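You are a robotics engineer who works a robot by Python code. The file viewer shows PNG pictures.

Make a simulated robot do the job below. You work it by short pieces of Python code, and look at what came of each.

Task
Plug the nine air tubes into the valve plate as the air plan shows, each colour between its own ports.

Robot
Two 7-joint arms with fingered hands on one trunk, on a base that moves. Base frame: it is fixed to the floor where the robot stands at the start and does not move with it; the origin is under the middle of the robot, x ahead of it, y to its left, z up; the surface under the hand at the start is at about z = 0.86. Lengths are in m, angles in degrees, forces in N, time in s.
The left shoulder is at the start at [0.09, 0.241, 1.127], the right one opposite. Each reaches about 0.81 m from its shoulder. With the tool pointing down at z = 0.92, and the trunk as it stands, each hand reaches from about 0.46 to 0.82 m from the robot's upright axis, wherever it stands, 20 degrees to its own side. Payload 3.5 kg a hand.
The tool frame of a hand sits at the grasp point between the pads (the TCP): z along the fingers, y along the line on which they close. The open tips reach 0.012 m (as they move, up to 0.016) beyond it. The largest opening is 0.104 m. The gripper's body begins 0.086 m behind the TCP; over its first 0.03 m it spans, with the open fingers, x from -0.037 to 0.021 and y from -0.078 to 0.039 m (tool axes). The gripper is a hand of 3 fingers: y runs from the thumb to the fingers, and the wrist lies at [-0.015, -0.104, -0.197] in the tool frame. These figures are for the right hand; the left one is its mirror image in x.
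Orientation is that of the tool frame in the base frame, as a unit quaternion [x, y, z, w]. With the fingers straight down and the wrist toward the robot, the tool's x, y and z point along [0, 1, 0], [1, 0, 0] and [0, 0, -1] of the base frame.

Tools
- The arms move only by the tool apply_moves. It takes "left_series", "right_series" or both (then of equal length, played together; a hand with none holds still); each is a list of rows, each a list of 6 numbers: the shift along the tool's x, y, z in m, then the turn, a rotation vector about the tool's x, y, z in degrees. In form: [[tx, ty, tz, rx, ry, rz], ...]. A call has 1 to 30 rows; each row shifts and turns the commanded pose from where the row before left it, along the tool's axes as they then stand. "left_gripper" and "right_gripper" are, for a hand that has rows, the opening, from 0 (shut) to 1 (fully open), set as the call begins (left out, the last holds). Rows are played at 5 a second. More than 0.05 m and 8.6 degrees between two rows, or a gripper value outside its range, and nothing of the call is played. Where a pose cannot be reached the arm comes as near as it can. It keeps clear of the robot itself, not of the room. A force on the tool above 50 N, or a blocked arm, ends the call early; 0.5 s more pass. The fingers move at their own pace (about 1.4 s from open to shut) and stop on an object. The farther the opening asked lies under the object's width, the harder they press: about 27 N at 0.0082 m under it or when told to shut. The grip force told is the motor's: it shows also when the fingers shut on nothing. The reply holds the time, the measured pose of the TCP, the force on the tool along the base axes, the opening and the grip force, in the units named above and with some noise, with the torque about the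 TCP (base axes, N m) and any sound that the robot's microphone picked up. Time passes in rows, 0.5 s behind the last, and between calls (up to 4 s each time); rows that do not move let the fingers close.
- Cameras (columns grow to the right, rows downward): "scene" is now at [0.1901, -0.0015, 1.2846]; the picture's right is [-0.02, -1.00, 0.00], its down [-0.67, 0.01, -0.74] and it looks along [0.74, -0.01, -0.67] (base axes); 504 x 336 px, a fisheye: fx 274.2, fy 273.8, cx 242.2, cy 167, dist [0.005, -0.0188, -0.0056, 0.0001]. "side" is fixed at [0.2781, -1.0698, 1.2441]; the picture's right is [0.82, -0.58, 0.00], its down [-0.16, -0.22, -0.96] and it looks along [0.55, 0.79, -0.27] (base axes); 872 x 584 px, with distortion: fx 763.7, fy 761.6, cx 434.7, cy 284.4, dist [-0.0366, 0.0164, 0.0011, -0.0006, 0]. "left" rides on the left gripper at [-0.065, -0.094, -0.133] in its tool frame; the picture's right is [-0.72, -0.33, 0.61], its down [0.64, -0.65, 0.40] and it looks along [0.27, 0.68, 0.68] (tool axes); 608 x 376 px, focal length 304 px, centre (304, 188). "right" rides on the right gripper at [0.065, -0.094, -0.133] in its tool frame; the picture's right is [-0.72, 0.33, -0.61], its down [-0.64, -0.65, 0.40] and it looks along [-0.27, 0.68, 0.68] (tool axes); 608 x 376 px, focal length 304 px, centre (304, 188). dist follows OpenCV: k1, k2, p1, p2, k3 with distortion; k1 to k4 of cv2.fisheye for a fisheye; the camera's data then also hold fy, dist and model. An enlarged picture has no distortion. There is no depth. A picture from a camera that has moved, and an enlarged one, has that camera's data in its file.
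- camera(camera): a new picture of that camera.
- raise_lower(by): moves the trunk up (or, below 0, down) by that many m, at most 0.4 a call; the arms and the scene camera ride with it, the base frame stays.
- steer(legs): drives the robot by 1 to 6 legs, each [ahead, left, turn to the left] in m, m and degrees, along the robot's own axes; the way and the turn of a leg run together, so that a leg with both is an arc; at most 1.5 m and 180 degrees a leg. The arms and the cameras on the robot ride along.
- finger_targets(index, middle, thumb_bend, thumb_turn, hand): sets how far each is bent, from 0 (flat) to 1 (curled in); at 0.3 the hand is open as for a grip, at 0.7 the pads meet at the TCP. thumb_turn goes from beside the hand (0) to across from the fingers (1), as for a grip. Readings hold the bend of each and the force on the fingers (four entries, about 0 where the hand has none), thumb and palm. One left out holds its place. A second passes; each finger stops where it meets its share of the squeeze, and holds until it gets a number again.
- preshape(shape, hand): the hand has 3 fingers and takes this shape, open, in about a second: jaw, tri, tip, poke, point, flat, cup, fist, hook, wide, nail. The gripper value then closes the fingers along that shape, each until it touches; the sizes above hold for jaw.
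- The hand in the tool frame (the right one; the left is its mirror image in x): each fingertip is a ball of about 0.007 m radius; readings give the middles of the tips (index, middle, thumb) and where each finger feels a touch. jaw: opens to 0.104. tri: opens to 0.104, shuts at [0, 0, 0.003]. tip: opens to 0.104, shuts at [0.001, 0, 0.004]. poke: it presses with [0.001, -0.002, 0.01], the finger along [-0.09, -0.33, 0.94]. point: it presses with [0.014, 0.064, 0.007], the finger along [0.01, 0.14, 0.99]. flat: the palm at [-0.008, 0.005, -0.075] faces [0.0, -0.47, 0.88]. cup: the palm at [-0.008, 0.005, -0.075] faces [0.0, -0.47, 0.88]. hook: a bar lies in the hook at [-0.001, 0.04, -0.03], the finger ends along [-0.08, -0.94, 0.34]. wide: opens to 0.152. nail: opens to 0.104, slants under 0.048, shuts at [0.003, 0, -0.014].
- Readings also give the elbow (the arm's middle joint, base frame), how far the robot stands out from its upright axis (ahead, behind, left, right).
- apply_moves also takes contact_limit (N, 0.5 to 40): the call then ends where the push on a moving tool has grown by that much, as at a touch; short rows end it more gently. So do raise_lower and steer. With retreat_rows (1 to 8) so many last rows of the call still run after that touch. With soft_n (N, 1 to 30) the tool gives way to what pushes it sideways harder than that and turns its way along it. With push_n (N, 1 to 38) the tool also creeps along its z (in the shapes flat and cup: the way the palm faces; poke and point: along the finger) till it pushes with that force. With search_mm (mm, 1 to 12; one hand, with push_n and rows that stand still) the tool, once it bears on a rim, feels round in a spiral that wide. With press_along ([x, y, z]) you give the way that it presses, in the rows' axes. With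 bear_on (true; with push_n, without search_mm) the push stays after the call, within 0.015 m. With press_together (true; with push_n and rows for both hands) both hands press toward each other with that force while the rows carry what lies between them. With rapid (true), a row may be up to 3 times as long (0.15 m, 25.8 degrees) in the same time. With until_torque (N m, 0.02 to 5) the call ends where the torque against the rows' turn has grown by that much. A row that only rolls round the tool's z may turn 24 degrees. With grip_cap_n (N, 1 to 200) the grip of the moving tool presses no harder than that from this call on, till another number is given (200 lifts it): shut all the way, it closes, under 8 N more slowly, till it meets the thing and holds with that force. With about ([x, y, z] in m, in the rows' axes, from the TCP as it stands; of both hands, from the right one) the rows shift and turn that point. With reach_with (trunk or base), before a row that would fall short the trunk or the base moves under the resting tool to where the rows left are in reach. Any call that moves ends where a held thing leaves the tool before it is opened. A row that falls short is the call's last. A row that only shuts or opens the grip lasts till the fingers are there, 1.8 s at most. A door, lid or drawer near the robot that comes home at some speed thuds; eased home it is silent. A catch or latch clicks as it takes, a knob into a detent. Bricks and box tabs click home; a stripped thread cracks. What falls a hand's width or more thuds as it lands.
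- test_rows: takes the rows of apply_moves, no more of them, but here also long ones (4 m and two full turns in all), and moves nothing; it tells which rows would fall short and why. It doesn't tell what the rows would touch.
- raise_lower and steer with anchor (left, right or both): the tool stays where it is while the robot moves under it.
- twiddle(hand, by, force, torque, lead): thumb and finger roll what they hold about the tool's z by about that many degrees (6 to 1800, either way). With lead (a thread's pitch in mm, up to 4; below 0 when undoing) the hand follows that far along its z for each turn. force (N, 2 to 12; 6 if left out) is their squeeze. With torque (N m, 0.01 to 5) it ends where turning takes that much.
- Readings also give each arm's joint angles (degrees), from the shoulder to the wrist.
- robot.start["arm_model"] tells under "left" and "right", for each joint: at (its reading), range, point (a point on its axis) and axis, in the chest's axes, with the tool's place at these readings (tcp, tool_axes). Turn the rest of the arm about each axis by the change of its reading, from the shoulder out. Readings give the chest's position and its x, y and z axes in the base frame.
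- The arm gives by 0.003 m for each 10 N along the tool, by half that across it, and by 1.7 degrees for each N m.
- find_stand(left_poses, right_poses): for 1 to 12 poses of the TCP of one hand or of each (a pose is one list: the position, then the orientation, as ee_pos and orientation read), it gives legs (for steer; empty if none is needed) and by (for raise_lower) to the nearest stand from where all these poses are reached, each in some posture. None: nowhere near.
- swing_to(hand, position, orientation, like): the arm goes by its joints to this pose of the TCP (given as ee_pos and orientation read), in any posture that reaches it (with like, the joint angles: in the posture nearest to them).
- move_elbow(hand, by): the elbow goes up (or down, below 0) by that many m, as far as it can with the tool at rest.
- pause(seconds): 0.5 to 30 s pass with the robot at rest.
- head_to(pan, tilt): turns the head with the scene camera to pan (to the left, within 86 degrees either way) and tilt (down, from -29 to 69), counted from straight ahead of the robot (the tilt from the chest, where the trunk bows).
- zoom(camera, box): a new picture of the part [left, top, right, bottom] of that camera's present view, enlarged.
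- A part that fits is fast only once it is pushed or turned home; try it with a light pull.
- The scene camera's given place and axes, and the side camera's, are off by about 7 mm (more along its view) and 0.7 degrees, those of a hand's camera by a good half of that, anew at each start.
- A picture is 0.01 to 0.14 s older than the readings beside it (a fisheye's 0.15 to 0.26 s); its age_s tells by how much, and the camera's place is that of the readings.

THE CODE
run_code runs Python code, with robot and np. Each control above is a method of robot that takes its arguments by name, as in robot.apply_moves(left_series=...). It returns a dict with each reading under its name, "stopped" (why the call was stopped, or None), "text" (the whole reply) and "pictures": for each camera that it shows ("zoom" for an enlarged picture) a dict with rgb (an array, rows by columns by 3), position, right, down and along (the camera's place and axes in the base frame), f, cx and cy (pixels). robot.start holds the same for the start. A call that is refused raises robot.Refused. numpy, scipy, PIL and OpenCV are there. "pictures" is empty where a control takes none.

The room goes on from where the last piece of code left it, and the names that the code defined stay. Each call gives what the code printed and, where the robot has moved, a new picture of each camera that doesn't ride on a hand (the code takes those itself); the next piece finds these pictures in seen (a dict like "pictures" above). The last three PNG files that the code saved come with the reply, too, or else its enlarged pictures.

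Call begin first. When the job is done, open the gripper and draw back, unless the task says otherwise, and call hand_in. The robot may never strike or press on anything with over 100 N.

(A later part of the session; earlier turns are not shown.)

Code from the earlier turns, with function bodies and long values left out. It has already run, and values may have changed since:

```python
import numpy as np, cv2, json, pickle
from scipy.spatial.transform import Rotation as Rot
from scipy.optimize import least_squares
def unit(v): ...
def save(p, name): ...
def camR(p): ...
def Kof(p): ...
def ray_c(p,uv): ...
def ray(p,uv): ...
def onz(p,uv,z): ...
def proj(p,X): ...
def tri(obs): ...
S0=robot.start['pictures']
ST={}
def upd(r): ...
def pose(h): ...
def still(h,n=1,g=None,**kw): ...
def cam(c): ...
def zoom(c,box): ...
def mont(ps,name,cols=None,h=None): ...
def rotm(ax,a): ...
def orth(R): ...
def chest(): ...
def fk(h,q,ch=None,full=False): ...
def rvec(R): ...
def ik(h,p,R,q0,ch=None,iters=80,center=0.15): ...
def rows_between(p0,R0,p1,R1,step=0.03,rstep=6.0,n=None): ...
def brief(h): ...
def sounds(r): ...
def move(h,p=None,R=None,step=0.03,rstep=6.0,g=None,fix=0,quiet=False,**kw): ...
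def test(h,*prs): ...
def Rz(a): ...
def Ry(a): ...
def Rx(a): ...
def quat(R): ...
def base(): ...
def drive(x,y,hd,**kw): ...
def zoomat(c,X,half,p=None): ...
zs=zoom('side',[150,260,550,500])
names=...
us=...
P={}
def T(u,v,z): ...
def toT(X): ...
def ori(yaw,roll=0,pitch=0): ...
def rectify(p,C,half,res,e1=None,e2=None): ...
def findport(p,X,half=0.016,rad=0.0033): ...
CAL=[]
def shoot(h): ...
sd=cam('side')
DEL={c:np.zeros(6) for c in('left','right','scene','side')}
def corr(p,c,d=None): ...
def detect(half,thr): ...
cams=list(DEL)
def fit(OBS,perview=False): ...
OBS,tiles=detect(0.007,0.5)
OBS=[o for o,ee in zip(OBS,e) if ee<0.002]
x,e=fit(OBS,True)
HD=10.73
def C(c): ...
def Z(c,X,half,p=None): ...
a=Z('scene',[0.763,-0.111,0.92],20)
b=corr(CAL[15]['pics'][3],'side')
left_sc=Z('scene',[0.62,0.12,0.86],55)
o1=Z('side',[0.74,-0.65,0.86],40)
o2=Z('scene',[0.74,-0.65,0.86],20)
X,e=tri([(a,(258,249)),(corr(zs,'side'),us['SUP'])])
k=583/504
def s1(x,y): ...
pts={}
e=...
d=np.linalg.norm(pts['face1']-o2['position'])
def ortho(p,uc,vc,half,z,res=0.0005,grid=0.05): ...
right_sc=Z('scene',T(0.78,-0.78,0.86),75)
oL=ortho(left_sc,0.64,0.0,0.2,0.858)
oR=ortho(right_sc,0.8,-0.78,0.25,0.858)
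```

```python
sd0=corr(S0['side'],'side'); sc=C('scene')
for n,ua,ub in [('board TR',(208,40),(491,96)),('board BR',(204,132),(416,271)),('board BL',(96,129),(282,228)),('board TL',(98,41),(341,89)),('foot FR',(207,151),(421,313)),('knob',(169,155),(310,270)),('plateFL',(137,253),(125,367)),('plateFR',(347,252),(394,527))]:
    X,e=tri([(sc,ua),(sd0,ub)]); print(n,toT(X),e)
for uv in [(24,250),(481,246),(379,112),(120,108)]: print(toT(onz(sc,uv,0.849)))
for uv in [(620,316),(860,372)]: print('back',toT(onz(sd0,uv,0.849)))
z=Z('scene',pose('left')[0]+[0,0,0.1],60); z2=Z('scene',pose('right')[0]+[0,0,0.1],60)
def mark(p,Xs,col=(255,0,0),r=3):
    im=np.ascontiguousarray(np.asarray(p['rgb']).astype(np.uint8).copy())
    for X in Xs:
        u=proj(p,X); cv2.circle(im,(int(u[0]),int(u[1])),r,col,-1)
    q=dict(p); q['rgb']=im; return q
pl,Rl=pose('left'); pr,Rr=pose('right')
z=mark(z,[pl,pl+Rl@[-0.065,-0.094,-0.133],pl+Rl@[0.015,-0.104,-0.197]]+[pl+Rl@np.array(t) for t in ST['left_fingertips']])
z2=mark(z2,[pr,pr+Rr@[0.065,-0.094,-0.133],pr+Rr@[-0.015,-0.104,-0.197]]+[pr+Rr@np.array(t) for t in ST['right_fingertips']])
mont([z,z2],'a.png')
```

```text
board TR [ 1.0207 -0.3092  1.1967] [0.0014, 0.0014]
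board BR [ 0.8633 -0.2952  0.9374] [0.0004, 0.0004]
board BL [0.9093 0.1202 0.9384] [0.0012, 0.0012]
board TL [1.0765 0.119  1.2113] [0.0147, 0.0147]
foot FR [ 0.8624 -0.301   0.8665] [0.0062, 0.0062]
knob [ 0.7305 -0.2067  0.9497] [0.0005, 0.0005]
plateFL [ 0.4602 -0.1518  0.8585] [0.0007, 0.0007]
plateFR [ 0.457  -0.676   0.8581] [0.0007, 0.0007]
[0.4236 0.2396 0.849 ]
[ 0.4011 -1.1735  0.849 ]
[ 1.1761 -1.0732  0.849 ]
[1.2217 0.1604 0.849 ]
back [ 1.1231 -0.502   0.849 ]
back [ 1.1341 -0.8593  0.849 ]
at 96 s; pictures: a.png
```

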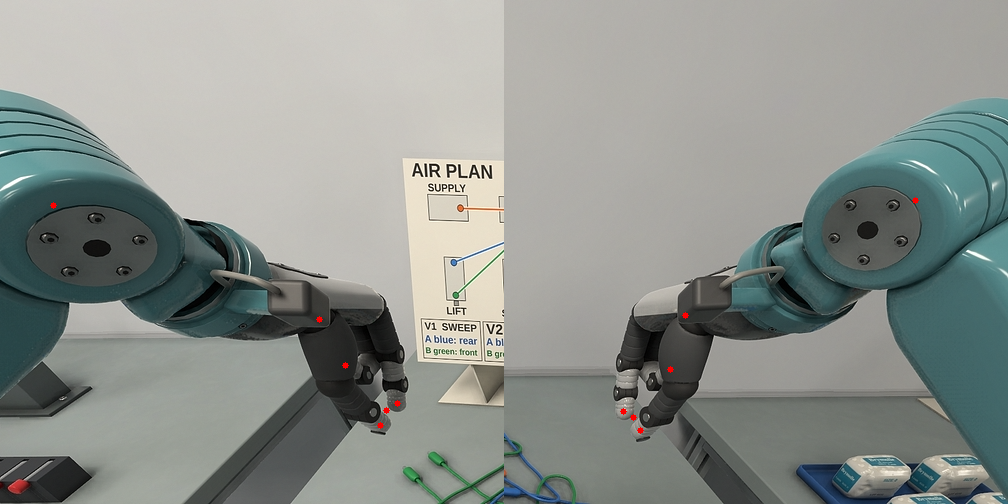

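```python
lib5 = r'''
ZT=0.849; ZP=0.856
def C(c): return corr(cam(c),c)
def Z(c,X,half,p=None):
    p=p or C(c); return corr(zoomat(c,X,half,p),c)
BOX={'table':([0.40,-1.2,0.80],[1.2,0.25,ZT]),'plate':([0.457,-0.676,0.8],[0.803,-0.151,0.858]),'valves':([0.68,-0.57,0.8],[0.805,-0.33,0.921]),
 'reg':([0.69,-0.27,0.8],[0.757,-0.188,0.921]),'knob':([0.717,-0.22,0.8],[0.744,-0.193,0.951]),'wall':([1.14,-2,0],[1.5,2,2.5]),'foot':([0.86,-0.30,0.8],[1.1,0.13,0.856]),
 'benchL':([0.2,0.33,0.5],[1.2,1.5,0.93]),'benchR':([0.35,-2.5,0.5],[1.2,-1.2,0.92])}
for _i,_v in enumerate([-0.2332,-0.3533,-0.4735,-0.5936]): BOX['cyl%d'%_i]=([0.485,_v-0.021,0.8],[0.617,_v+0.021,0.901])
for _k in range(6):
    BOX['board%d'%_k]=([0.86+0.16*_k/6,-0.31,0.93+0.27*_k/6 if _k else 0.93],[1.12,0.13,0.94+0.27*(_k+1)/6])
BOX['stand']=([0.90,-0.22,0.8],[1.1,0.05,1.0])
def hand_spheres(h,w=0.025):
    y=w/2+0.007
    S=[('tip',0,y,0.0035,0.007),('tip',0,-y,0.0035,0.007),('fing',0.003,y+0.006,-0.015,0.009),('fing',0.006,y+0.014,-0.035,0.01),('fing',0.01,y+0.016,-0.06,0.01),('fing',0.012,0.035,-0.085,0.012),
       ('thumb',0,-y-0.009,-0.016,0.009),('thumb',0,-y-0.016,-0.035,0.01),('thumb',0.002,-0.04,-0.06,0.016),('thumb',0.003,-0.042,-0.085,0.02),
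       ('mid',-0.012,0.01,-0.031,0.01),('mid',-0.015,0.034,-0.033,0.01),('mid',-0.017,0.034,-0.08,0.012),
       ('palm',-0.008,0.015,-0.095,0.025),('palm',-0.008,-0.02,-0.11,0.028),('palm',-0.012,-0.05,-0.13,0.035),('wrist',-0.015,-0.075,-0.158,0.04),('wrist',-0.015,-0.104,-0.197,0.06),
       ('cam',0.068,-0.102,-0.141,0.02),('cam',0.04,-0.09,-0.15,0.012)]
    A=np.array([s[1:] for s in S])
    if h=='left': A[:,0]*=-1
    return [s[0] for s in S],A
def arm_spheres(h,p,R,q=None,ch=None,w=0.025):
    nm,A=hand_spheres(h,w); X=p+A[:,:3]@R.T; r=A[:,3]
    if q is not None:
        _,_,Pj,_=fk(h,q,ch,True); E=Pj[3]; Wp=p+R@A[17,:3]; Sh=Pj[1]
        ex=[E+(Wp-E)*t for t in(0,0.25,0.5,0.75)]+[E+(Sh-E)*t for t in(0.33,0.66)]
        X=np.vstack([X,ex]); r=np.r_[r,[0.075,0.06,0.055,0.055,0.06,0.06]]; nm=nm+['elbow','fore','fore','fore','upper','upper']
    return nm,X,r
def clear(h,p,R,q=None,ch=None,skip=('tip',),w=0.025):
    nm,X,r=arm_spheres(h,p,R,q,ch,w); X=toT(X); best=(9,'','')
    keep=np.array([n not in skip for n in nm])
    for b,(lo,hi) in BOX.items():
        d=np.linalg.norm(np.maximum(np.maximum(np.array(lo)-X,X-np.array(hi)),0),axis=1)-r; d[~keep]=9
        i=d.argmin()
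        if d[i]<best[0]: best=(round(float(d[i]),4),nm[i],b)
    return best
def sgn(h): return 1 if h=='right' else -1
def pickR(h,head,a):
    "tool pose for a lying plug whose stem points to heading head (bench frame); lean a toward the camera side"
    return ori(head+90*sgn(h),-a*sgn(h))
def insR(h,yaw,a):
    return ori(yaw,(90-a)*sgn(h))
def plan(h,prs,q0=None,ch=None,start=None,verbose=True):
    "follow straight moves with my own IK; report worst error, joint margin, clearance"
    q=np.array(q0 if q0 is not None else ST[h+'_joint angles'],float); p0,R0=start or pose(h); out=[]
    for p,R in prs:
        rv=rvec(R0.T@R); n=max(1,int(np.ceil(max(np.linalg.norm(p-p0)/0.03,np.linalg.norm(rv)/0.15)))); we=0;wm=999;wc=(9,)
        for i in range(1,n+1):
            pi=p0+(p-p0)*i/n; Ri=R0@Rot.from_rotvec(rv*i/n).as_matrix()
            q,e,m=ik(h,pi,Ri,q,ch,iters=18,center=0.05); we=max(we,e); wm=min(wm,m); wc=min(wc,clear(h,pi,Ri,q,ch,skip=('tip','fing','thumb') if i==n else ('tip',)))
        out.append((we,wm,wc,q.round(0)))
        if verbose: print('err %.4f margin %.0f'%(we,wm),wc,q.round(0))
        p0,R0=p,R
    return out
'''
open('lib5.py','w').write(lib5); exec(lib5)
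import inspect
extra = r'''
def corr(p,c,d=None):
    d=DEL[c] if d is None else d
    R=camR(p); q=dict(p); q['position']=np.array(p['position'])+R@d[:3]; R2=R@Rot.from_rotvec(d[3:]).as_matrix()
    q['right'],q['down'],q['along']=R2.T; return q
def ortho(p,uc,vc,half,z,res=0.0005,grid=0.05):
    im,G=rectify(p,T(uc,vc,z),half,res); im=np.ascontiguousarray(im); n=im.shape[0]
    if grid:
        fm='%.2f'
        for g in np.arange(-2,2,grid):
            i=int(round((uc-g)/res+(n-1)/2)); j=int(round((vc-g)/res+(n-1)/2))
            if 0<=i<n: cv2.line(im,(0,i),(8,i),(255,255,0),1); cv2.putText(im,fm%g,(10,i+4),0,0.38,(255,255,0),1)
            if 0<=j<n: cv2.line(im,(j,0),(j,8),(255,255,0),1); cv2.putText(im,fm%g,(j-18,20),0,0.38,(255,255,0),1)
            if 0<=i<n:
                for g2 in np.arange(-2,2,grid):
                    j=int(round((vc-g2)/res+(n-1)/2))
                    if 0<=j<n: cv2.circle(im,(j,i),1,(255,255,0),-1)
    return im
def mark(p,Xs,col=(255,0,0),r=3):
    im=np.ascontiguousarray(np.asarray(p['rgb']).astype(np.uint8).copy())
    for X in Xs:
        u=proj(p,X); cv2.circle(im,(int(u[0]),int(u[1])),r,col,-1)
    q=dict(p); q['rgb']=im; return q
'''
open('lib6.py','w').write(extra); exec(extra)
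pickle.dump(dict(P=P,DEL=DEL,HD=HD),open('cal.pkl','wb'))
R=pickR('left',141,45); print(toT(R.T))
X=T(0.53,0.015,0.86)
plan('left',[(X+[0,0,0.12],R),(X,R)])
print(test('left',(X+[0,0,0.12],R),(X,R)))
```

```text
[[-0.5495  0.445   0.7071]
 [ 0.6293  0.7771  0.    ]
 [-0.5495  0.445  -0.7071]]
err 0.0000 margin 6 (0.1217, 'cam', 'cyl0') [  76.   29.  -83.   55.   30. -108.   59.]
err 0.0023 margin 9 (0.0314, 'mid', 'table') [ 67.   8. -85.  11.  28. -81.  58.]
left hand would fall short: row 6 (row 6: the arm is stretched; short by 0.005 m and 0.0 degrees; the last pose is in reach with the trunk moved by -0.1 m; with reach_with the robot looks for a place from which the rows are in reach)
left fingertips at the last pose, as now bent (base frame): [[0.522, 0.125, 0.855], [0.54, 0.096, 0.898], [0.509, 0.1, 0.857]]
at 96 s; pictures: scene, side
```

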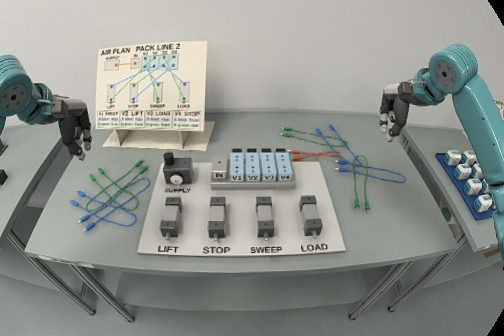

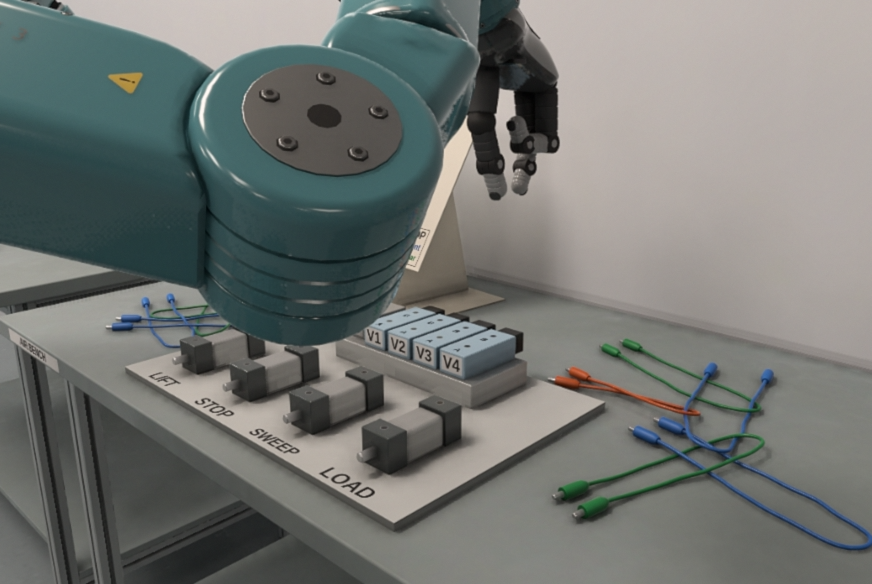

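```python
r=upd(robot.raise_lower(by=-0.06)); print(ST['chest position'],ST['chest axes'],brief('right'))
X=T(0.36,-0.78,1.08); R=ori(75,0,20)
plan('right',[(X,R)]); print(test('right',(X,R)))
X2=T(0.40,-0.70,1.08); R2=ori(90,0,10)
plan('right',[(X2,R2)]); print(test('right',(X2,R2)))
```

```text
[0.1141, -0.3965, 1.2204] [[0.9759, 0.185, -0.1159], [-0.1862, 0.9825, 0.0], [0.1139, 0.0216, 0.9933]] right p=[ 0.6786 -0.599   1.0883] z=[ 0.  0. -1.] y=[0.98 0.19 0.  ] F=[-0.4, 0.0, -0.6] w=0.0127 ff=0.1 q=[62.8, 41.9, -25.8, 103.1, 46.5, -100.2, 28.2]
err 0.0000 margin 14 (0.2148, 'fing', 'cyl3') [  61.   76.  -32.  116.  103. -101.  -36.]
every row is in reach
right fingertips at the last pose, as now bent (base frame): [[0.499, -0.687, 1.071], [0.509, -0.688, 1.125], [0.498, -0.714, 1.081]]
err 0.0000 margin 15 (0.1966, 'fing', 'cyl3') [  68.   61.  -38.  109.  105. -100.  -42.]
every row is in reach
right fingertips at the last pose, as now bent (base frame): [[0.52, -0.6, 1.073], [0.532, -0.607, 1.126], [0.527, -0.628, 1.079]]
at 97 s; pictures: scene, side
```

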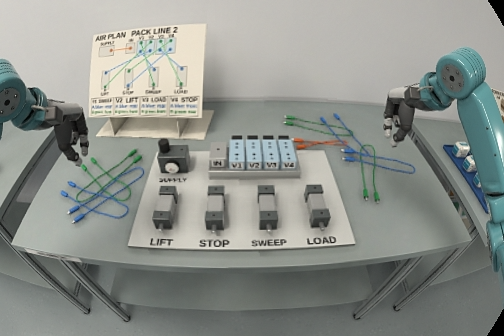

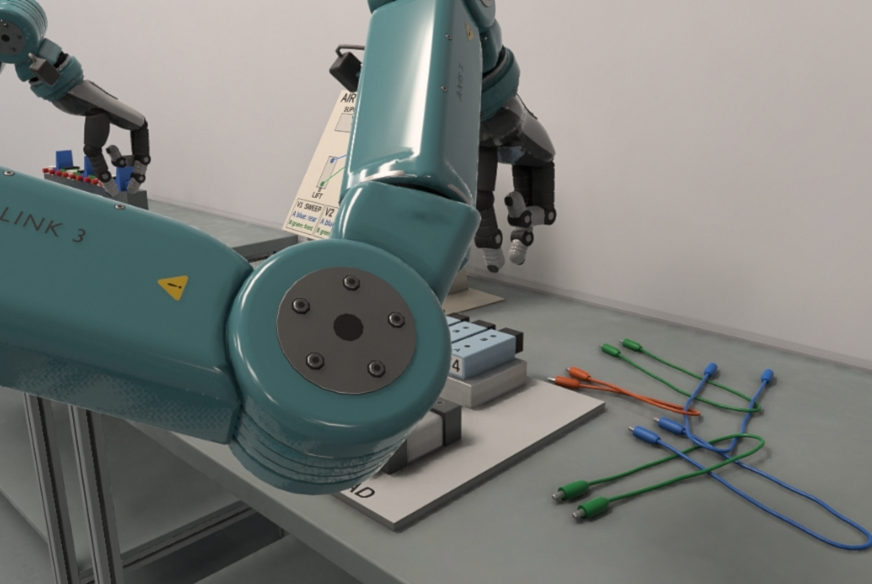

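```python
move('right',X2,R2); a=C('right')
move('right',X,R); b=C('right')
mont([a,b],'a.png')
```

```text
at 102 s; pictures: scene, side, a.png
```

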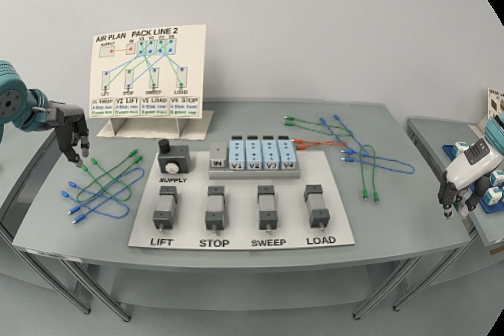

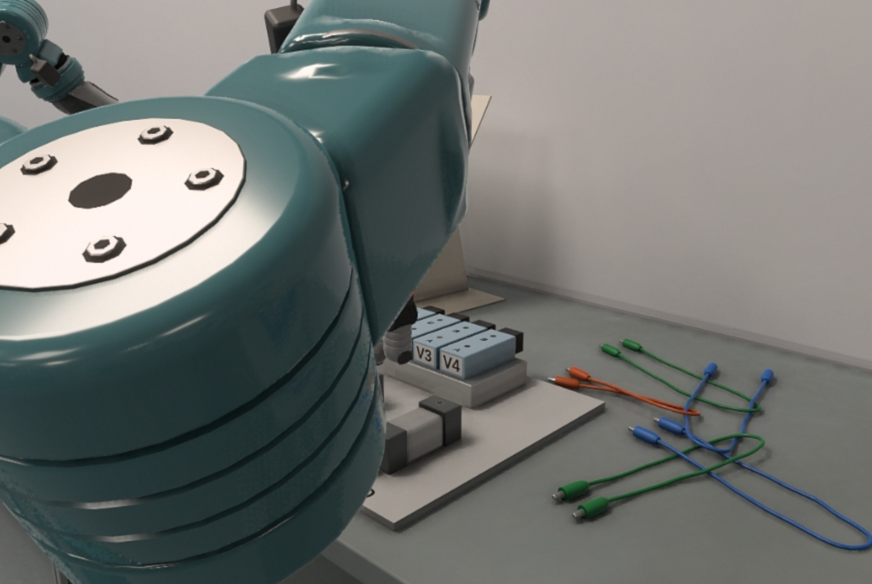

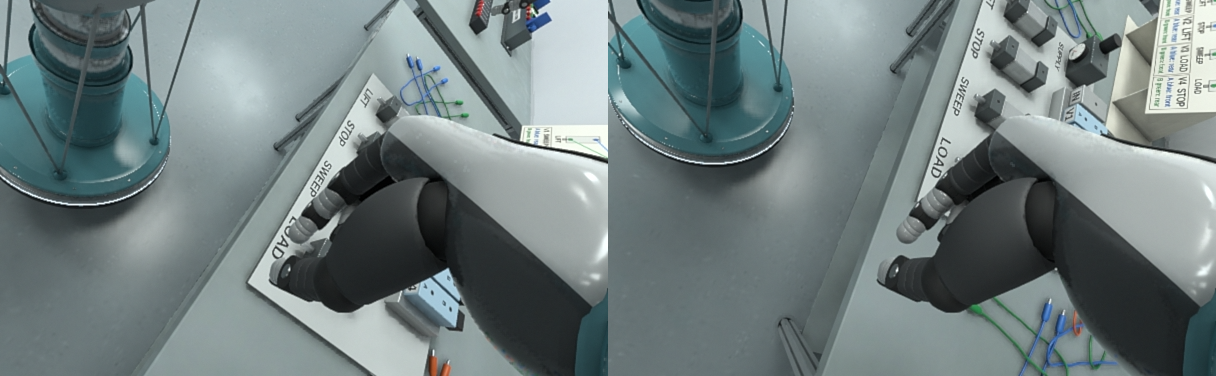

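```python
move('right',T(0.45,-0.70,1.12),ori(30,0,0))
def driveT(u,v,hd=0,**kw):
    X=T(u,v,0); r=drive(X[0],X[1],HD+hd,**kw); b=base(); print('base',toT([b[0],b[1],0])[:2],round(b[2]-HD,1)); return r
driveT(0.09,-0.40)
lib7 = r'''
def driveT(u,v,hd=0,**kw):
    X=T(u,v,0); r=drive(X[0],X[1],HD+hd,**kw); b=base(); print('base',toT([b[0],b[1],0])[:2],round(b[2]-HD,1)); return r
def cmask(p,col):
    a=cv2.GaussianBlur(np.asarray(p['rgb']).astype(np.float32),(0,0),0.7); r,g,b=a[...,0],a[...,1],a[...,2]
    if col=='blue': s=(b-r)/(b+r+20); return (s>0.22)&(b>g*1.08)
    if col=='green': s=(g-(r+b)/2)/(g+(r+b)/2+20); return (s>0.15)&(g>b*1.12)
    if col=='orange': s=(r-b)/(r+b+20); return (s>0.25)&(r>g*1.3)
PROF=[(0,0.007),(0.0245,0.007),(0.032,0.004)]
_t=np.linspace(0,2*np.pi,28,endpoint=False)
def rings(F,d,prof):
    a=unit(np.cross(d,[0.3,0.5,0.81])); b=np.cross(d,a)
    return np.vstack([F-d*s+r*(np.outer(np.cos(_t),a)+np.outer(np.sin(_t),b)) for s,r in prof])
def hull(p,F,d,prof=None):
    uv=proj(p,rings(F,d,prof or PROF)); i=cv2.convexHull(uv.astype(np.float32),returnPoints=False)[:,0]; return uv[i]
def sdist(H,pts):
    e=np.roll(H,-1,0)-H; L=np.linalg.norm(e,axis=1); k=L>1e-6; e=e[k]/L[k,None]; H=H[k]
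    n=np.c_[e[:,1],-e[:,0]]
    if np.sum(n*(H-H.mean(0)))<0: n=-n
    return (pts@n.T-np.sum(n*H,1)).max(1)
def edgepts(p,col,X,rad=0.032):
    m=cmask(p,col).astype(np.uint8); sc=p['f']/((X-p['position'])@p['along']); u=proj(p,X)
    k=max(3,int(0.0052*sc)|1); ker=cv2.getStructuringElement(cv2.MORPH_ELLIPSE,(k,k))
    kc=max(3,int(0.001*sc)|1); m=cv2.morphologyEx(m,cv2.MORPH_CLOSE,np.ones((kc,kc),np.uint8))
    o=cv2.morphologyEx(m,cv2.MORPH_OPEN,ker); k2=max(3,int(0.003*sc)|1)
    o=cv2.dilate(o,cv2.getStructuringElement(cv2.MORPH_ELLIPSE,(k2,k2)))
    cs,_=cv2.findContours(m,cv2.RETR_LIST,cv2.CHAIN_APPROX_NONE)
    if not cs: return np.zeros((0,2)),sc
    pts=np.vstack([c[:,0] for c in cs]); pts=pts[o[pts[:,1],pts[:,0]]>0]
    Hh,Ww=m.shape; pts=pts[(pts[:,0]>0)&(pts[:,1]>0)&(pts[:,0]<Ww-1)&(pts[:,1]<Hh-1)]
    pts=pts[np.linalg.norm(pts-u,axis=1)<rad*sc]
    if len(pts)>260: pts=pts[np.linspace(0,len(pts)-1,260).astype(int)]
    return pts+0.5,sc
def fitplug(pics,col,F0,d0,flat=None,prior=(0.01,0.5),starts=None,rad=0.032):
    "F: centre of the sleeve's front face, d: way the stem points"
    F0=np.array(F0,float); d0=unit(d0); M0=F0-d0*0.015
    E=[edgepts(p,col,M0,rad) for p in pics]
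    a=unit(np.cross(d0,[0,0,1.] if abs(d0[2])<0.9 else [1.,0,0])); b=np.cross(d0,a)
    def un(x):
        if flat is not None:
            d=unit(d0+a*x[2]*50); M=np.array([M0[0]+x[0],M0[1]+x[1],flat])
        else:
            d=unit(d0+(a*x[3]+b*x[4])*50); M=M0+x[:3]
        return M+d*0.015,d
    def res(x,c):
        F,d=un(x); out=[]
        for p,(pts,sc) in zip(pics,E):
            if len(pts)==0: continue
            s=(sdist(hull(p,F,d),pts)+0.5)/sc
            cc=np.where(s>0,2*c,c); out.append(s/np.sqrt(1+(s/cc)**2)/0.0003/np.sqrt(len(pts))*8)
        k=2 if flat is not None else 3
        return np.concatenate(out+[x[:k]/prior[0],x[k:]*50/prior[1]])
    n=3 if flat is not None else 5; best=None
    for x in (starts or [np.zeros(n)]):
        for c in(0.004,0.0015,0.0006,0.0003):
            s=least_squares(res,x,args=(c,),x_scale=0.001,diff_step=None,max_nfev=25); x=s.x
        if best is None or s.cost<best.cost: best=s
    F,d=un(best.x); q=[]
    for p,(pts,sc) in zip(pics,E):
        q.append((len(pts),round(float(np.mean(np.abs(sdist(hull(p,F,d),pts)+0.5)/sc<0.0005)),2) if len(pts) else 0))
    return F,d,q
def drawplug(p,F,d,crop=0.035,size=330,extra=()):
    im=np.asarray(p['rgb']).astype(np.uint8); M=F-d*0.011; u=proj(p,M); sc=p['f']/((M-p['position'])@p['along']); k=size/(2*crop*sc)
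    A=np.array([[k,0,size/2-k*(u[0]-0.5)-0.5],[0,k,size/2-k*(u[1]-0.5)-0.5]]); out=cv2.warpAffine(im,A,(size,size),flags=cv2.INTER_CUBIC)
    f=lambda uv:((uv-u)*k+size/2-0.5)
    for prof in(PROF,[(0,0.003),(-0.009,0.003),(-0.010,0.002)]):
        cv2.polylines(out,[(f(hull(p,F,d,prof))*16).astype(np.int32)],True,(255,255,0),1,cv2.LINE_AA,4)
    for X in extra:
        v=f(proj(p,X)); cv2.circle(out,(int(v[0]*16),int(v[1]*16)),32,(255,0,0),-1,cv2.LINE_AA,4)
    return out
def hvec(head): return T(np.cos(np.radians(head)),np.sin(np.radians(head)),0)
def heading(d):
    t=toT(d); return float(np.degrees(np.arctan2(t[1],t[0])))
def lookat(X):
    b=base(); cp,cR=chest(); c=cp+cR@[0.1,0,0.16]; v=cR.T@(np.array(X)-c)
    pan=np.degrees(np.arctan2(v[1],v[0])); tilt=np.degrees(np.arctan2(-v[2],np.hypot(v[0],v[1])))
    return upd(robot.head_to(pan=float(np.clip(pan,-85,85)),tilt=float(np.clip(tilt,-28,68))))
'''
open('lib7.py','w').write(lib7); exec(lib7)
# check profile on the side zoom of the green plugs
ims=[]
for i in '12':
    F,d,q=fitplug([o1,o2],'green',pts['face'+i],pts['tip'+i]-pts['rear'+i],rad=0.022); print(toT(F),toT(d),q)
    ims+=[drawplug(o1,F,d,0.028,400),drawplug(o2,F,d,0.028,400)]
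mont(ims,'a.png')
lookat(T(0.53,0.015,0.86)); z=Z('scene',T(0.53,0.015,0.86),30)
F,d,q=fitplug([z],'blue',T(0.522,0.022,ZP),hvec(141),flat=ZP,rad=0.022); print(toT(F),heading(d),q)
mont([z,drawplug(z,F,d,size=504)],'b.png')
```

```text
off right 0.0034 0.4 []
base [ 0.0871 -0.4019] 0.1
[ 0.6045 -0.7496  0.8559] [-0.9672  0.2541 -0.0022] [(260, 0.26), (155, 0.44)]
[ 0.5921 -0.7751  0.863 ] [-0.9036  0.3378  0.2634] [(260, 0.21), (160, 0.36)]
[0.5234 0.024  0.856 ] 141.53304255948478 [(211, 0.49)]
at 107 s; pictures: scene, side, a.png, b.png
```

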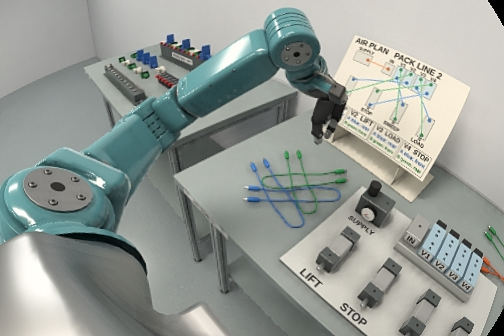

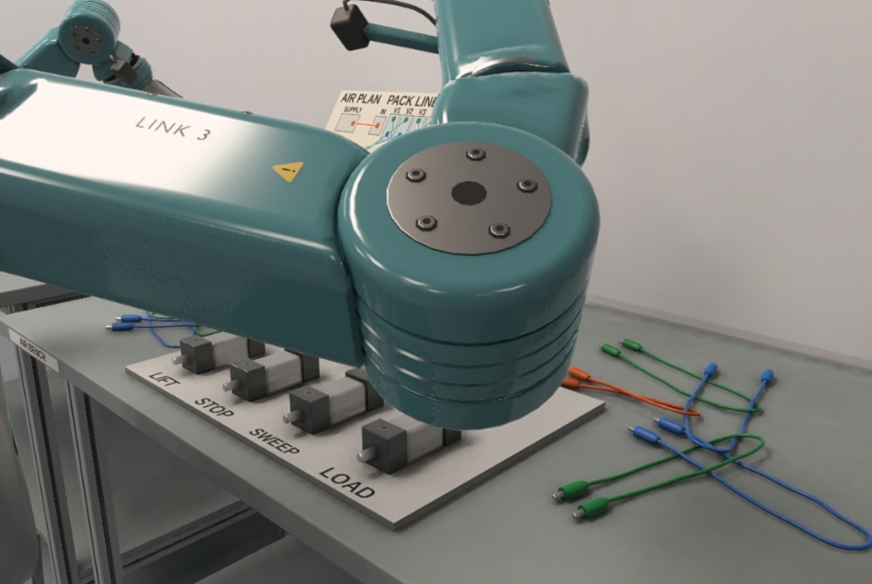

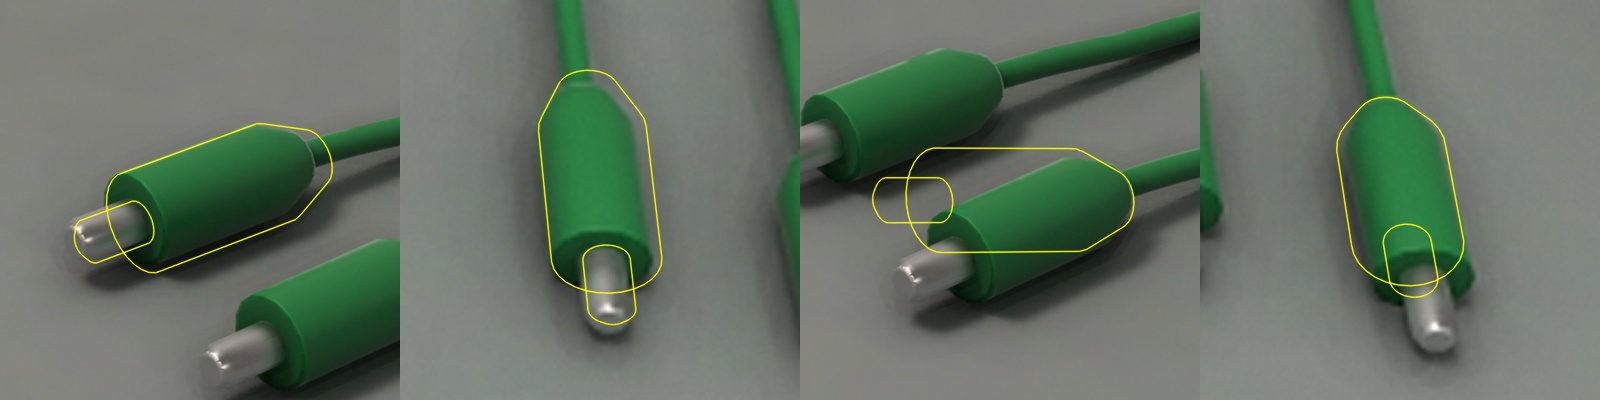

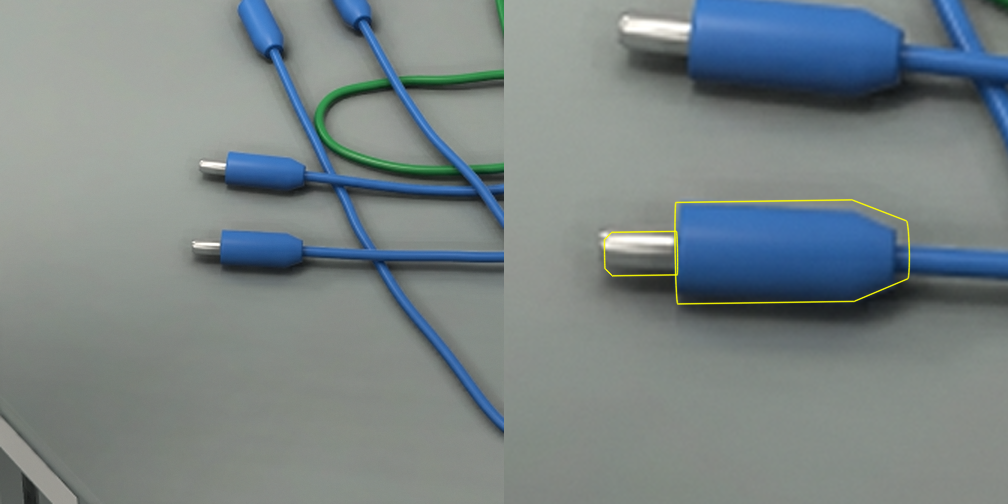

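```python
lib8 = r'''
PROF=[(0,0.00635),(0.024,0.00635),(0.030,0.0039)]
STEM=[(0,0.0028),(-0.0098,0.0028),(-0.011,0.0018)]
def edgepts(p,col,F,d,tol=0.005):
    X=F-d*0.015
    m=cmask(p,col).astype(np.uint8); sc=p['f']/((X-p['position'])@p['along'])
    k=max(3,int(0.0048*sc)|1); ker=cv2.getStructuringElement(cv2.MORPH_ELLIPSE,(k,k))
    kc=max(3,int(0.001*sc)|1); m=cv2.morphologyEx(m,cv2.MORPH_CLOSE,np.ones((kc,kc),np.uint8))
    o=cv2.morphologyEx(m,cv2.MORPH_OPEN,ker); k2=max(3,int(0.003*sc)|1)
    H=hull(p,F,d); n,lab=cv2.connectedComponents(o); o=np.zeros_like(o)
    for i in range(1,n):
        yy,xx=np.nonzero(lab==i); s=sdist(H,np.c_[xx,yy][::3]+0.5)/sc
        if np.mean(s<tol)>0.45: o[lab==i]=1
    o=cv2.dilate(o,cv2.getStructuringElement(cv2.MORPH_ELLIPSE,(k2,k2)))
    cs,_=cv2.findContours(m,cv2.RETR_LIST,cv2.CHAIN_APPROX_NONE)
    if not cs: return np.zeros((0,2)),sc
    pts=np.vstack([c[:,0] for c in cs]); pts=pts[o[pts[:,1],pts[:,0]]>0]
    Hh,Ww=m.shape; pts=pts[(pts[:,0]>0)&(pts[:,1]>0)&(pts[:,0]<Ww-1)&(pts[:,1]<Hh-1)]
    if len(pts): pts=pts[sdist(H,pts+0.5)/sc<tol+0.008]
    if len(pts)>260: pts=pts[np.linspace(0,len(pts)-1,260).astype(int)]
    return pts+0.5,sc
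def fitplug(pics,col,F0,d0,flat=None,prior=(0.01,0.5),tol=0.005,cs=(0.004,0.0015,0.0006,0.0003)):
    "F: centre of the sleeve's front face, d: way the stem points"
    F0=np.array(F0,float); d0=unit(d0); M0=F0-d0*0.015
    E=[edgepts(p,col,F0,d0,tol) for p in pics]
    a=unit(np.cross(d0,[0,0,1.] if abs(d0[2])<0.9 else [1.,0,0])); b=np.cross(d0,a)
    def un(x):
        x=x*0.001
        if flat is not None:
            d=unit(d0+a*x[2]*50); M=np.array([M0[0]+x[0],M0[1]+x[1],flat])
        else:
            d=unit(d0+(a*x[3]+b*x[4])*50); M=M0+x[:3]
        return M+d*0.015,d
    def res(x,c):
        F,d=un(x); out=[]
        for p,(pts,sc) in zip(pics,E):
            if len(pts)==0: continue
            s=(sdist(hull(p,F,d),pts)+0.5)/sc
            cc=np.where(s>0,2*c,c); out.append(s/np.sqrt(1+(s/cc)**2)/0.0003/np.sqrt(len(pts))*8)
        k=2 if flat is not None else 3
        return np.concatenate(out+[x[:k]*0.001/prior[0],x[k:]*0.05/prior[1]])
    def jac(x,c):
        return np.array([(res(x+e,c)-res(x-e,c))/0.1 for e in 0.05*np.eye(len(x))]).T
    n=3 if flat is not None else 5; best=None
    for k0 in range(len(cs)-1):
        x=np.zeros(n)
        for c in cs[k0:]:
            s=least_squares(res,x,jac=jac,args=(c,),max_nfev=15,ftol=1e-4); x=s.x
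        if best is None or s.cost<best.cost: best=s
    F,d=un(best.x); q=[]
    for p,(pts,sc) in zip(pics,E):
        q.append((len(pts),round(float(np.mean(np.abs(sdist(hull(p,F,d),pts)+0.5)/sc<0.0005)),2) if len(pts) else 0))
    return F,d,q
def drawplug(p,F,d,crop=0.035,size=330,extra=()):
    im=np.asarray(p['rgb']).astype(np.uint8); M=F-d*0.009; u=proj(p,M); sc=p['f']/((M-p['position'])@p['along']); k=size/(2*crop*sc)
    A=np.array([[k,0,size/2-k*(u[0]-0.5)-0.5],[0,k,size/2-k*(u[1]-0.5)-0.5]]); out=cv2.warpAffine(im,A,(size,size),flags=cv2.INTER_CUBIC)
    f=lambda uv:((uv-u)*k+size/2-0.5)
    for prof in(PROF,STEM):
        cv2.polylines(out,[(f(hull(p,F,d,prof))*16).astype(np.int32)],True,(255,255,0),1,cv2.LINE_AA,4)
    for X in extra:
        v=f(proj(p,X)); cv2.circle(out,(int(v[0]*16),int(v[1]*16)),32,(255,0,0),-1,cv2.LINE_AA,4)
    return out
def tips(h):
    p,R=pose(h); return p+np.array(ST[h+'_fingertips'])@R.T
PINCH=np.array([0,0,0.0035])
'''
open('lib8.py','w').write(lib8); exec(lib8)
ims=[]
for i in '12':
    F,d,q=fitplug([o1,o2],'green',pts['face'+i],pts['tip'+i]-pts['rear'+i]); print(toT(F),toT(d),q)
    ims+=[drawplug(o1,F,d,0.028,300),drawplug(o2,F,d,0.028,300)]
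F,d,q=fitplug([z],'blue',T(0.522,0.022,ZP),hvec(141),flat=ZP); print(toT(F),heading(d),q)
mont(ims+[drawplug(z,F,d,size=300)],'a.png')
A=45; R=pickR('left',heading(d),A); G=F-d*0.015; p=G-R@PINCH
plan('left',[(p+[0,0,0.12],R),(p+[0,0,0.03],R),(p,R)])
print(test('left',(p+[0,0,0.12],R),(p,R)))
```

```text
[ 0.6043 -0.7488  0.8562] [-0.9711  0.2386  0.0006] [(260, 0.8), (155, 0.8)]
[ 0.5915 -0.7793  0.8562] [-0.9801  0.1987  0.0047] [(260, 0.8), (160, 0.8)]
[0.5242 0.0247 0.856 ] 136.41040758552307 [(217, 0.92)]
err 0.0138 margin 0 (0.1181, 'cam', 'cyl0') [ 100.   47. -112.  101.   55. -115.   82.]
err 0.0000 margin 3 (0.0427, 'cam', 'cyl0') [  91.   42. -116.   92.   52. -107.   88.]
err 0.0000 margin 10 (0.024, 'fing', 'table') [  87.   40. -116.   88.   50. -104.   89.]
every row is in reach
left fingertips at the last pose, as now bent (base frame): [[0.53, 0.124, 0.854], [0.545, 0.094, 0.897], [0.515, 0.101, 0.855]]
at 107 s; pictures: scene, side, a.png
```

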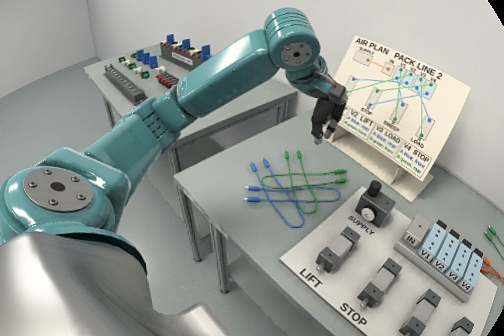

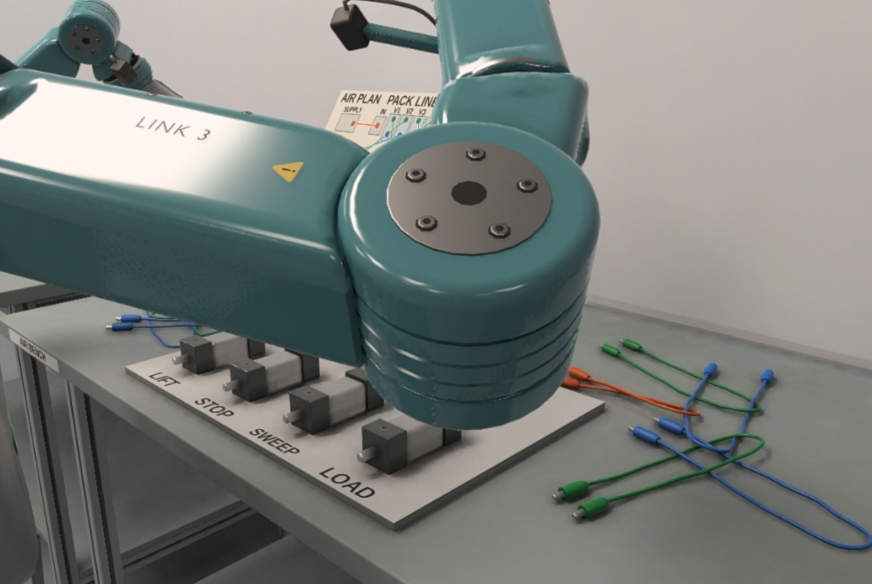

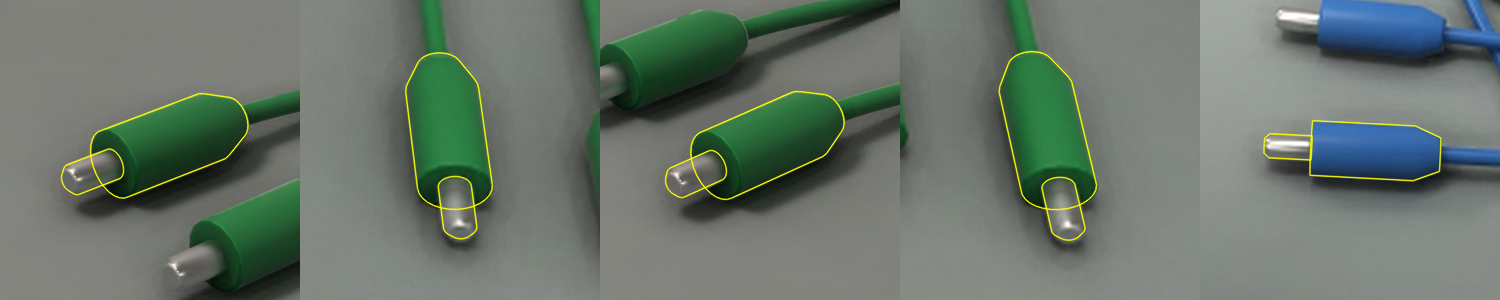

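```python
h='left'
move(h,p+[0,0,0.12],R,g=0.23); print(brief(h),ST['left_elbow'])
move(h,p+[0,0,0.03],R); print(pose(h)[0]-p, np.degrees(rvec(pose(h)[1]@R.T)))
move(h,p+[0,0,0.03],R); print(pose(h)[0]-p, np.degrees(rvec(pose(h)[1]@R.T)))
move(h,p+[0,0,0.03],R); print(pose(h)[0]-p, np.degrees(rvec(pose(h)[1]@R.T)))
print(brief(h),ST['left_fingertips'],ST['left_elbow'])
za=Z('scene',G+[0,0,0.02],30); zb=Z(h,G,60)
F1,d1,q=fitplug([zb],'blue',F,d,flat=ZP); print(F1-F,heading(d1),q)
mont([mark(za,tips(h)),mark(zb,tips(h)),drawplug(zb,F1,d1,size=376)],'a.png')
```

```text
left p=[0.5262 0.1126 0.9779] z=[-0.59  0.39 -0.71] y=[0.55 0.84 0.  ] F=[0.0, 0.3, 0.3] w=0.0232 ff=0.1 q=[101.0, 46.8, -112.8, 100.8, 55.5, -115.3, 82.0] [0.3634, 0.1095, 1.2205]
off left 0.003 0.3 []
[-0.0017 -0.0024  0.0307] [0.3063 0.0208 0.1676]
[0.0006 0.0008 0.0304] [-0.2976  0.3092  0.0856]
[-0.0001 -0.0002  0.0304] [-0.2266 -0.1341  0.2692]
left p=[0.525  0.1122 0.8889] z=[-0.59  0.38 -0.71] y=[ 0.54  0.84 -0.  ] F=[-0.6, 0.0, 0.6] w=0.0232 ff=0.1 q=[92.8, 41.9, -119.0, 92.9, 53.7, -105.4, 88.9] [[0.0002, 0.0188, 0.0041], [0.0086, -0.0043, -0.0466], [0.0008, -0.0195, 0.003]] [0.3825, 0.0937, 1.1865]
[-0.0018  0.0005  0.    ] 136.2041186273223 [(260, 0.88)]
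at 113 s; pictures: scene, side, a.png
```

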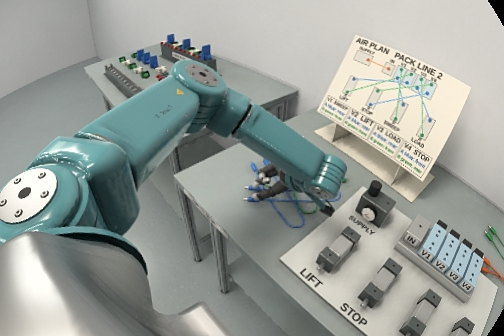

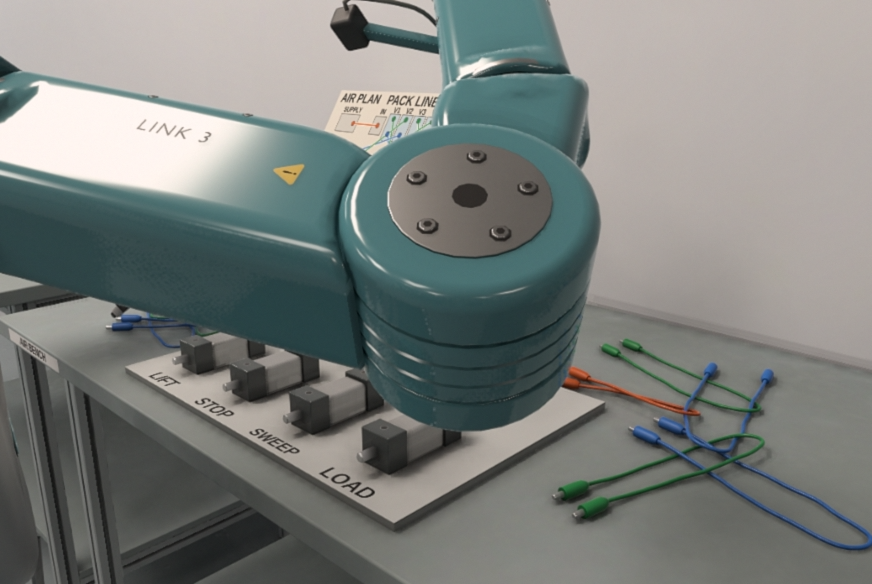

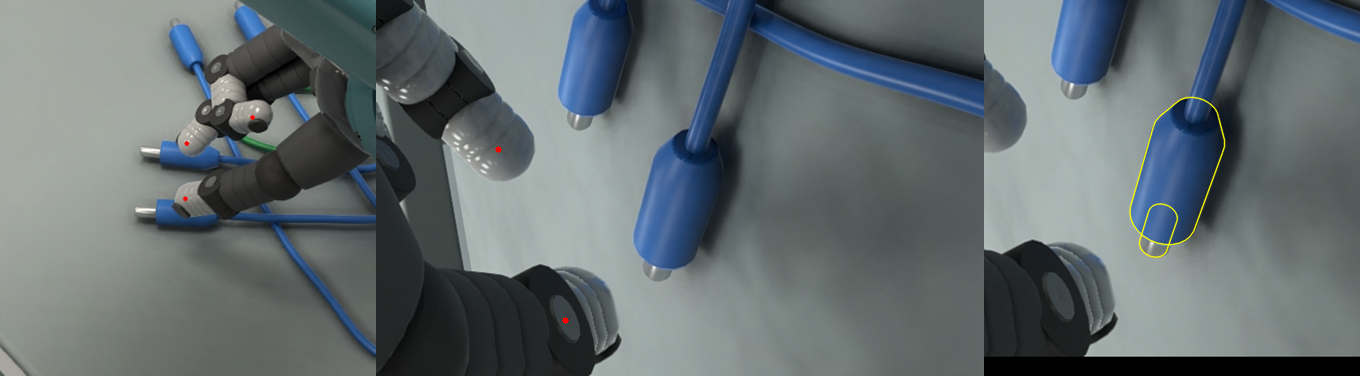

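```python
G=(F+F1)/2-d*0.015; p=G-R@PINCH
move(h,p+[0,0,0.008],R,fix=1)
r=move(h,p+[0,0,-0.004],R,step=0.001,contact_limit=2); print(r['text'].split('\n')[0:3], r['stopped'])
print(tips(h)[:,2],ST['left_force'],ST['left_finger forces'])
za=Z('scene',G,22); zb=Z(h,G,50)
mont([mark(za,tips(h)),mark(zb,tips(h))],'a.png')
print(r['text'])
```

```text
STOPPED left stopped in row 7 (left hand): the force on the tool changed by as much as was asked; the commanded pose now lies on the row's line, as far along as the tool got
['time: 116.0', 'left_ee_pos: [0.5222, 0.114, 0.8607]', 'left_orientation: [0.261, 0.886, 0.109, -0.367]'] stopped in row 7 (left hand): the force on the tool changed by as much as was asked; the commanded pose now lies on the row's line, as far along as the tool got
[0.858  0.8997 0.8591] [-1.1, 0.0, 0.5] [0.1, 0.0, 0.0, 0.1, 0.2, 0.0]
time: 116.0
left_ee_pos: [0.5222, 0.114, 0.8607]
left_orientation: [0.261, 0.886, 0.109, -0.367]
left_force: [-1.1, 0.0, 0.5]
left_wrist_torque: [0.01, -0.03, 0.01]
left_gripper_width: 0.0233
left_finger_force: 0.1
left_shape: tip
left_bend: [0.6, 0.93, 0.6, 1.0]
left_finger forces: [0.1, 0.0, 0.0, 0.1, 0.2, 0.0]
left_fingertips: [[0.0002, 0.0188, 0.0041], [0.0086, -0.0043, -0.0466], [0.0008, -0.0195, 0.003]]
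left_joint angles: [89.0, 40.5, -119.0, 89.8, 52.2, -103.3, 90.0]
left_elbow: [0.3875, 0.0904, 1.1681]
right_ee_pos: [0.6629, -0.5784, 1.1174]
right_orientation: [0.419, 0.908, -0.001, -0.001]
right_force: [0.6, 0.2, 0.3]
right_wrist_torque: [0.01, 0.02, 0.0]
right_gripper_width: 0.0127
right_finger_force: 0.0
right_shape: tip
right_bend: [0.64, 0.93, 0.65, 1.0]
right_finger forces: [0.0, 0.1, 0.1, 0.0, 0.0, 0.1]
right_fingertips: [[0.0009, 0.0138, 0.0035], [-0.0087, -0.0037, -0.0467], [-0.0003, -0.0153, 0.0033]]
right_joint angles: [63.6, 64.7, -28.1, 119.2, 82.2, -88.3, 15.0]
right_elbow: [0.45, -0.8377, 1.1609]
left joints allow a turn about the tool's z of: [140.0, -70.0]
trunk travel left (down, up): [-0.313, 0.441]
robot x, y, heading: [0.1608, -0.3786, 10.8]
stands out: [0.523, 0.24, 0.493, 0.584]
chest position: [0.2059, -0.3696, 1.2188]
chest axes: [[0.9757, 0.1849, -0.1174], [-0.1862, 0.9825, 0.0], [0.1153, 0.0218, 0.9931]]
head pan, tilt: [51.2, 41.2]
stopped in row 7 (left hand): the force on the tool changed by as much as was asked; the commanded pose now lies on the row's line, as far along as the tool got
at 116 s; pictures: scene, side, a.png
```

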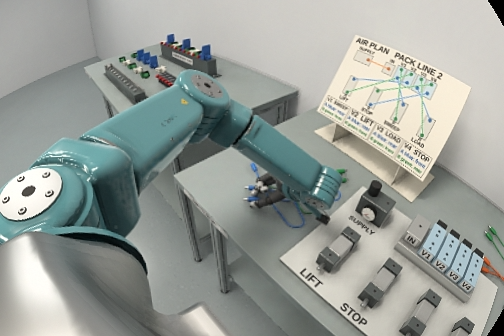

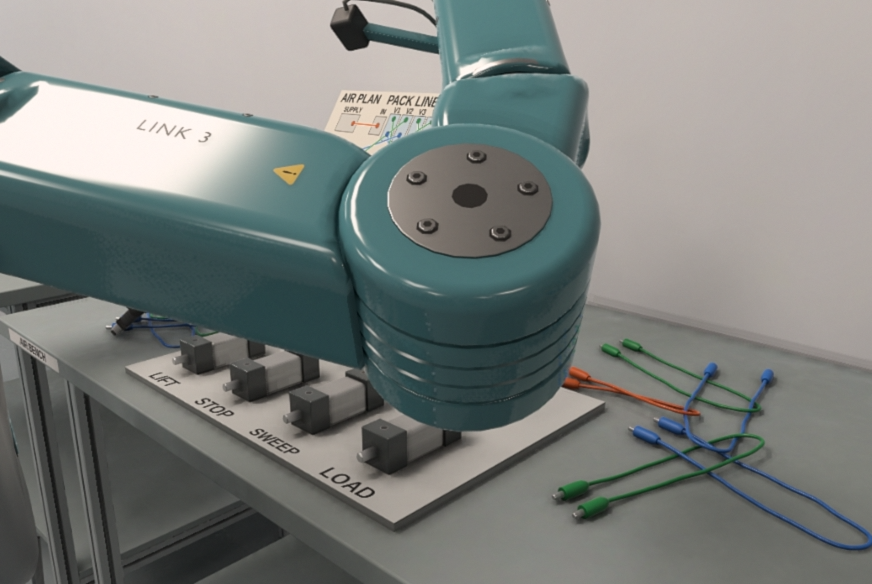

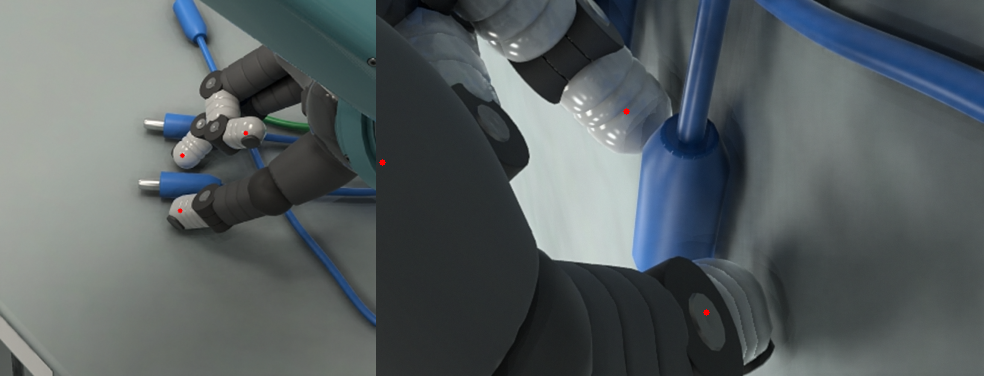

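```python
def nudge(h,dv,n=3,**kw):
    p0,R0=pose(h); row=[float(x) for x in R0.T@np.array(dv,float)]+[0,0,0]
    return upd(robot.apply_moves(**{h+'_series':[row]+[[0]*6]*n},**kw))
for i in range(6):
    r=nudge(h,[0,0,-0.0005],4); print(tips(h)[[0,2],2],ST['left_mean force'],ST['left_finger forces'],[k for k in r if 'touch' in k], ST.get('left_touches'))
    if ST['left_mean force'][2]>1.0: break
print(r['text'])
```

```text
[0.8583 0.8594] [-0.45, 0.32, 3.1] [2.3, 0.0, 0.1, 0.0, 1.1, 0.0] ['left_touch'] None
time: 117.5
left_ee_pos: [0.5223, 0.114, 0.861]
left_orientation: [0.259, 0.887, 0.108, -0.368]
left_force: [-0.5, 0.9, 3.5]
left_mean force: [-0.45, 0.32, 3.1]
left_wrist_torque: [0.02, 0.01, -0.02]
left_gripper_width: 0.022
left_finger_force: 0.1
left_shape: tip
left_bend: [0.6, 0.93, 0.62, 1.0]
left_finger forces: [2.3, 0.0, 0.1, 0.0, 1.1, 0.0]
left_fingertips: [[0.0002, 0.0188, 0.0041], [0.0086, -0.0043, -0.0466], [0.0008, -0.0195, 0.003]]
left_touch: [[-0.0026, 0.0211, 0.0125], -, [-0.0033, -0.0231, 0.0129]]
left_joint angles: [88.9, 40.4, -119.0, 89.6, 52.2, -103.4, 90.0]
left_elbow: [0.3856, 0.0902, 1.1662]
right_ee_pos: [0.6627, -0.5786, 1.1175]
right_orientation: [0.419, 0.908, -0.001, -0.001]
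right_force: [0.7, 0.5, 0.1]
right_mean force: [0.01, 0.1, 0.07]
right_wrist_torque: [0.0, -0.02, -0.02]
right_gripper_width: 0.0127
right_finger_force: 0.0
right_shape: tip
right_bend: [0.64, 0.93, 0.65, 1.0]
right_finger forces: [0.1, 0.0, 0.0, 0.0, 0.0, 0.0]
right_fingertips: [[0.0009, 0.0138, 0.0035], [-0.0087, -0.0037, -0.0467], [-0.0003, -0.0153, 0.0033]]
right_joint angles: [63.6, 64.7, -28.2, 119.2, 82.2, -88.3, 15.0]
right_elbow: [0.45, -0.8377, 1.1609]
left joints allow a turn about the tool's z of: [140.0, -70.0]
trunk travel left (down, up): [-0.313, 0.441]
robot x, y, heading: [0.1608, -0.3786, 10.8]
stands out: [0.523, 0.24, 0.493, 0.584]
chest position: [0.2057, -0.3698, 1.2188]
chest axes: [[0.9757, 0.1849, -0.1172], [-0.1862, 0.9825, 0.0002], [0.1151, 0.0217, 0.9931]]
head pan, tilt: [51.2, 41.2]
at 117 s; pictures: scene, side
```

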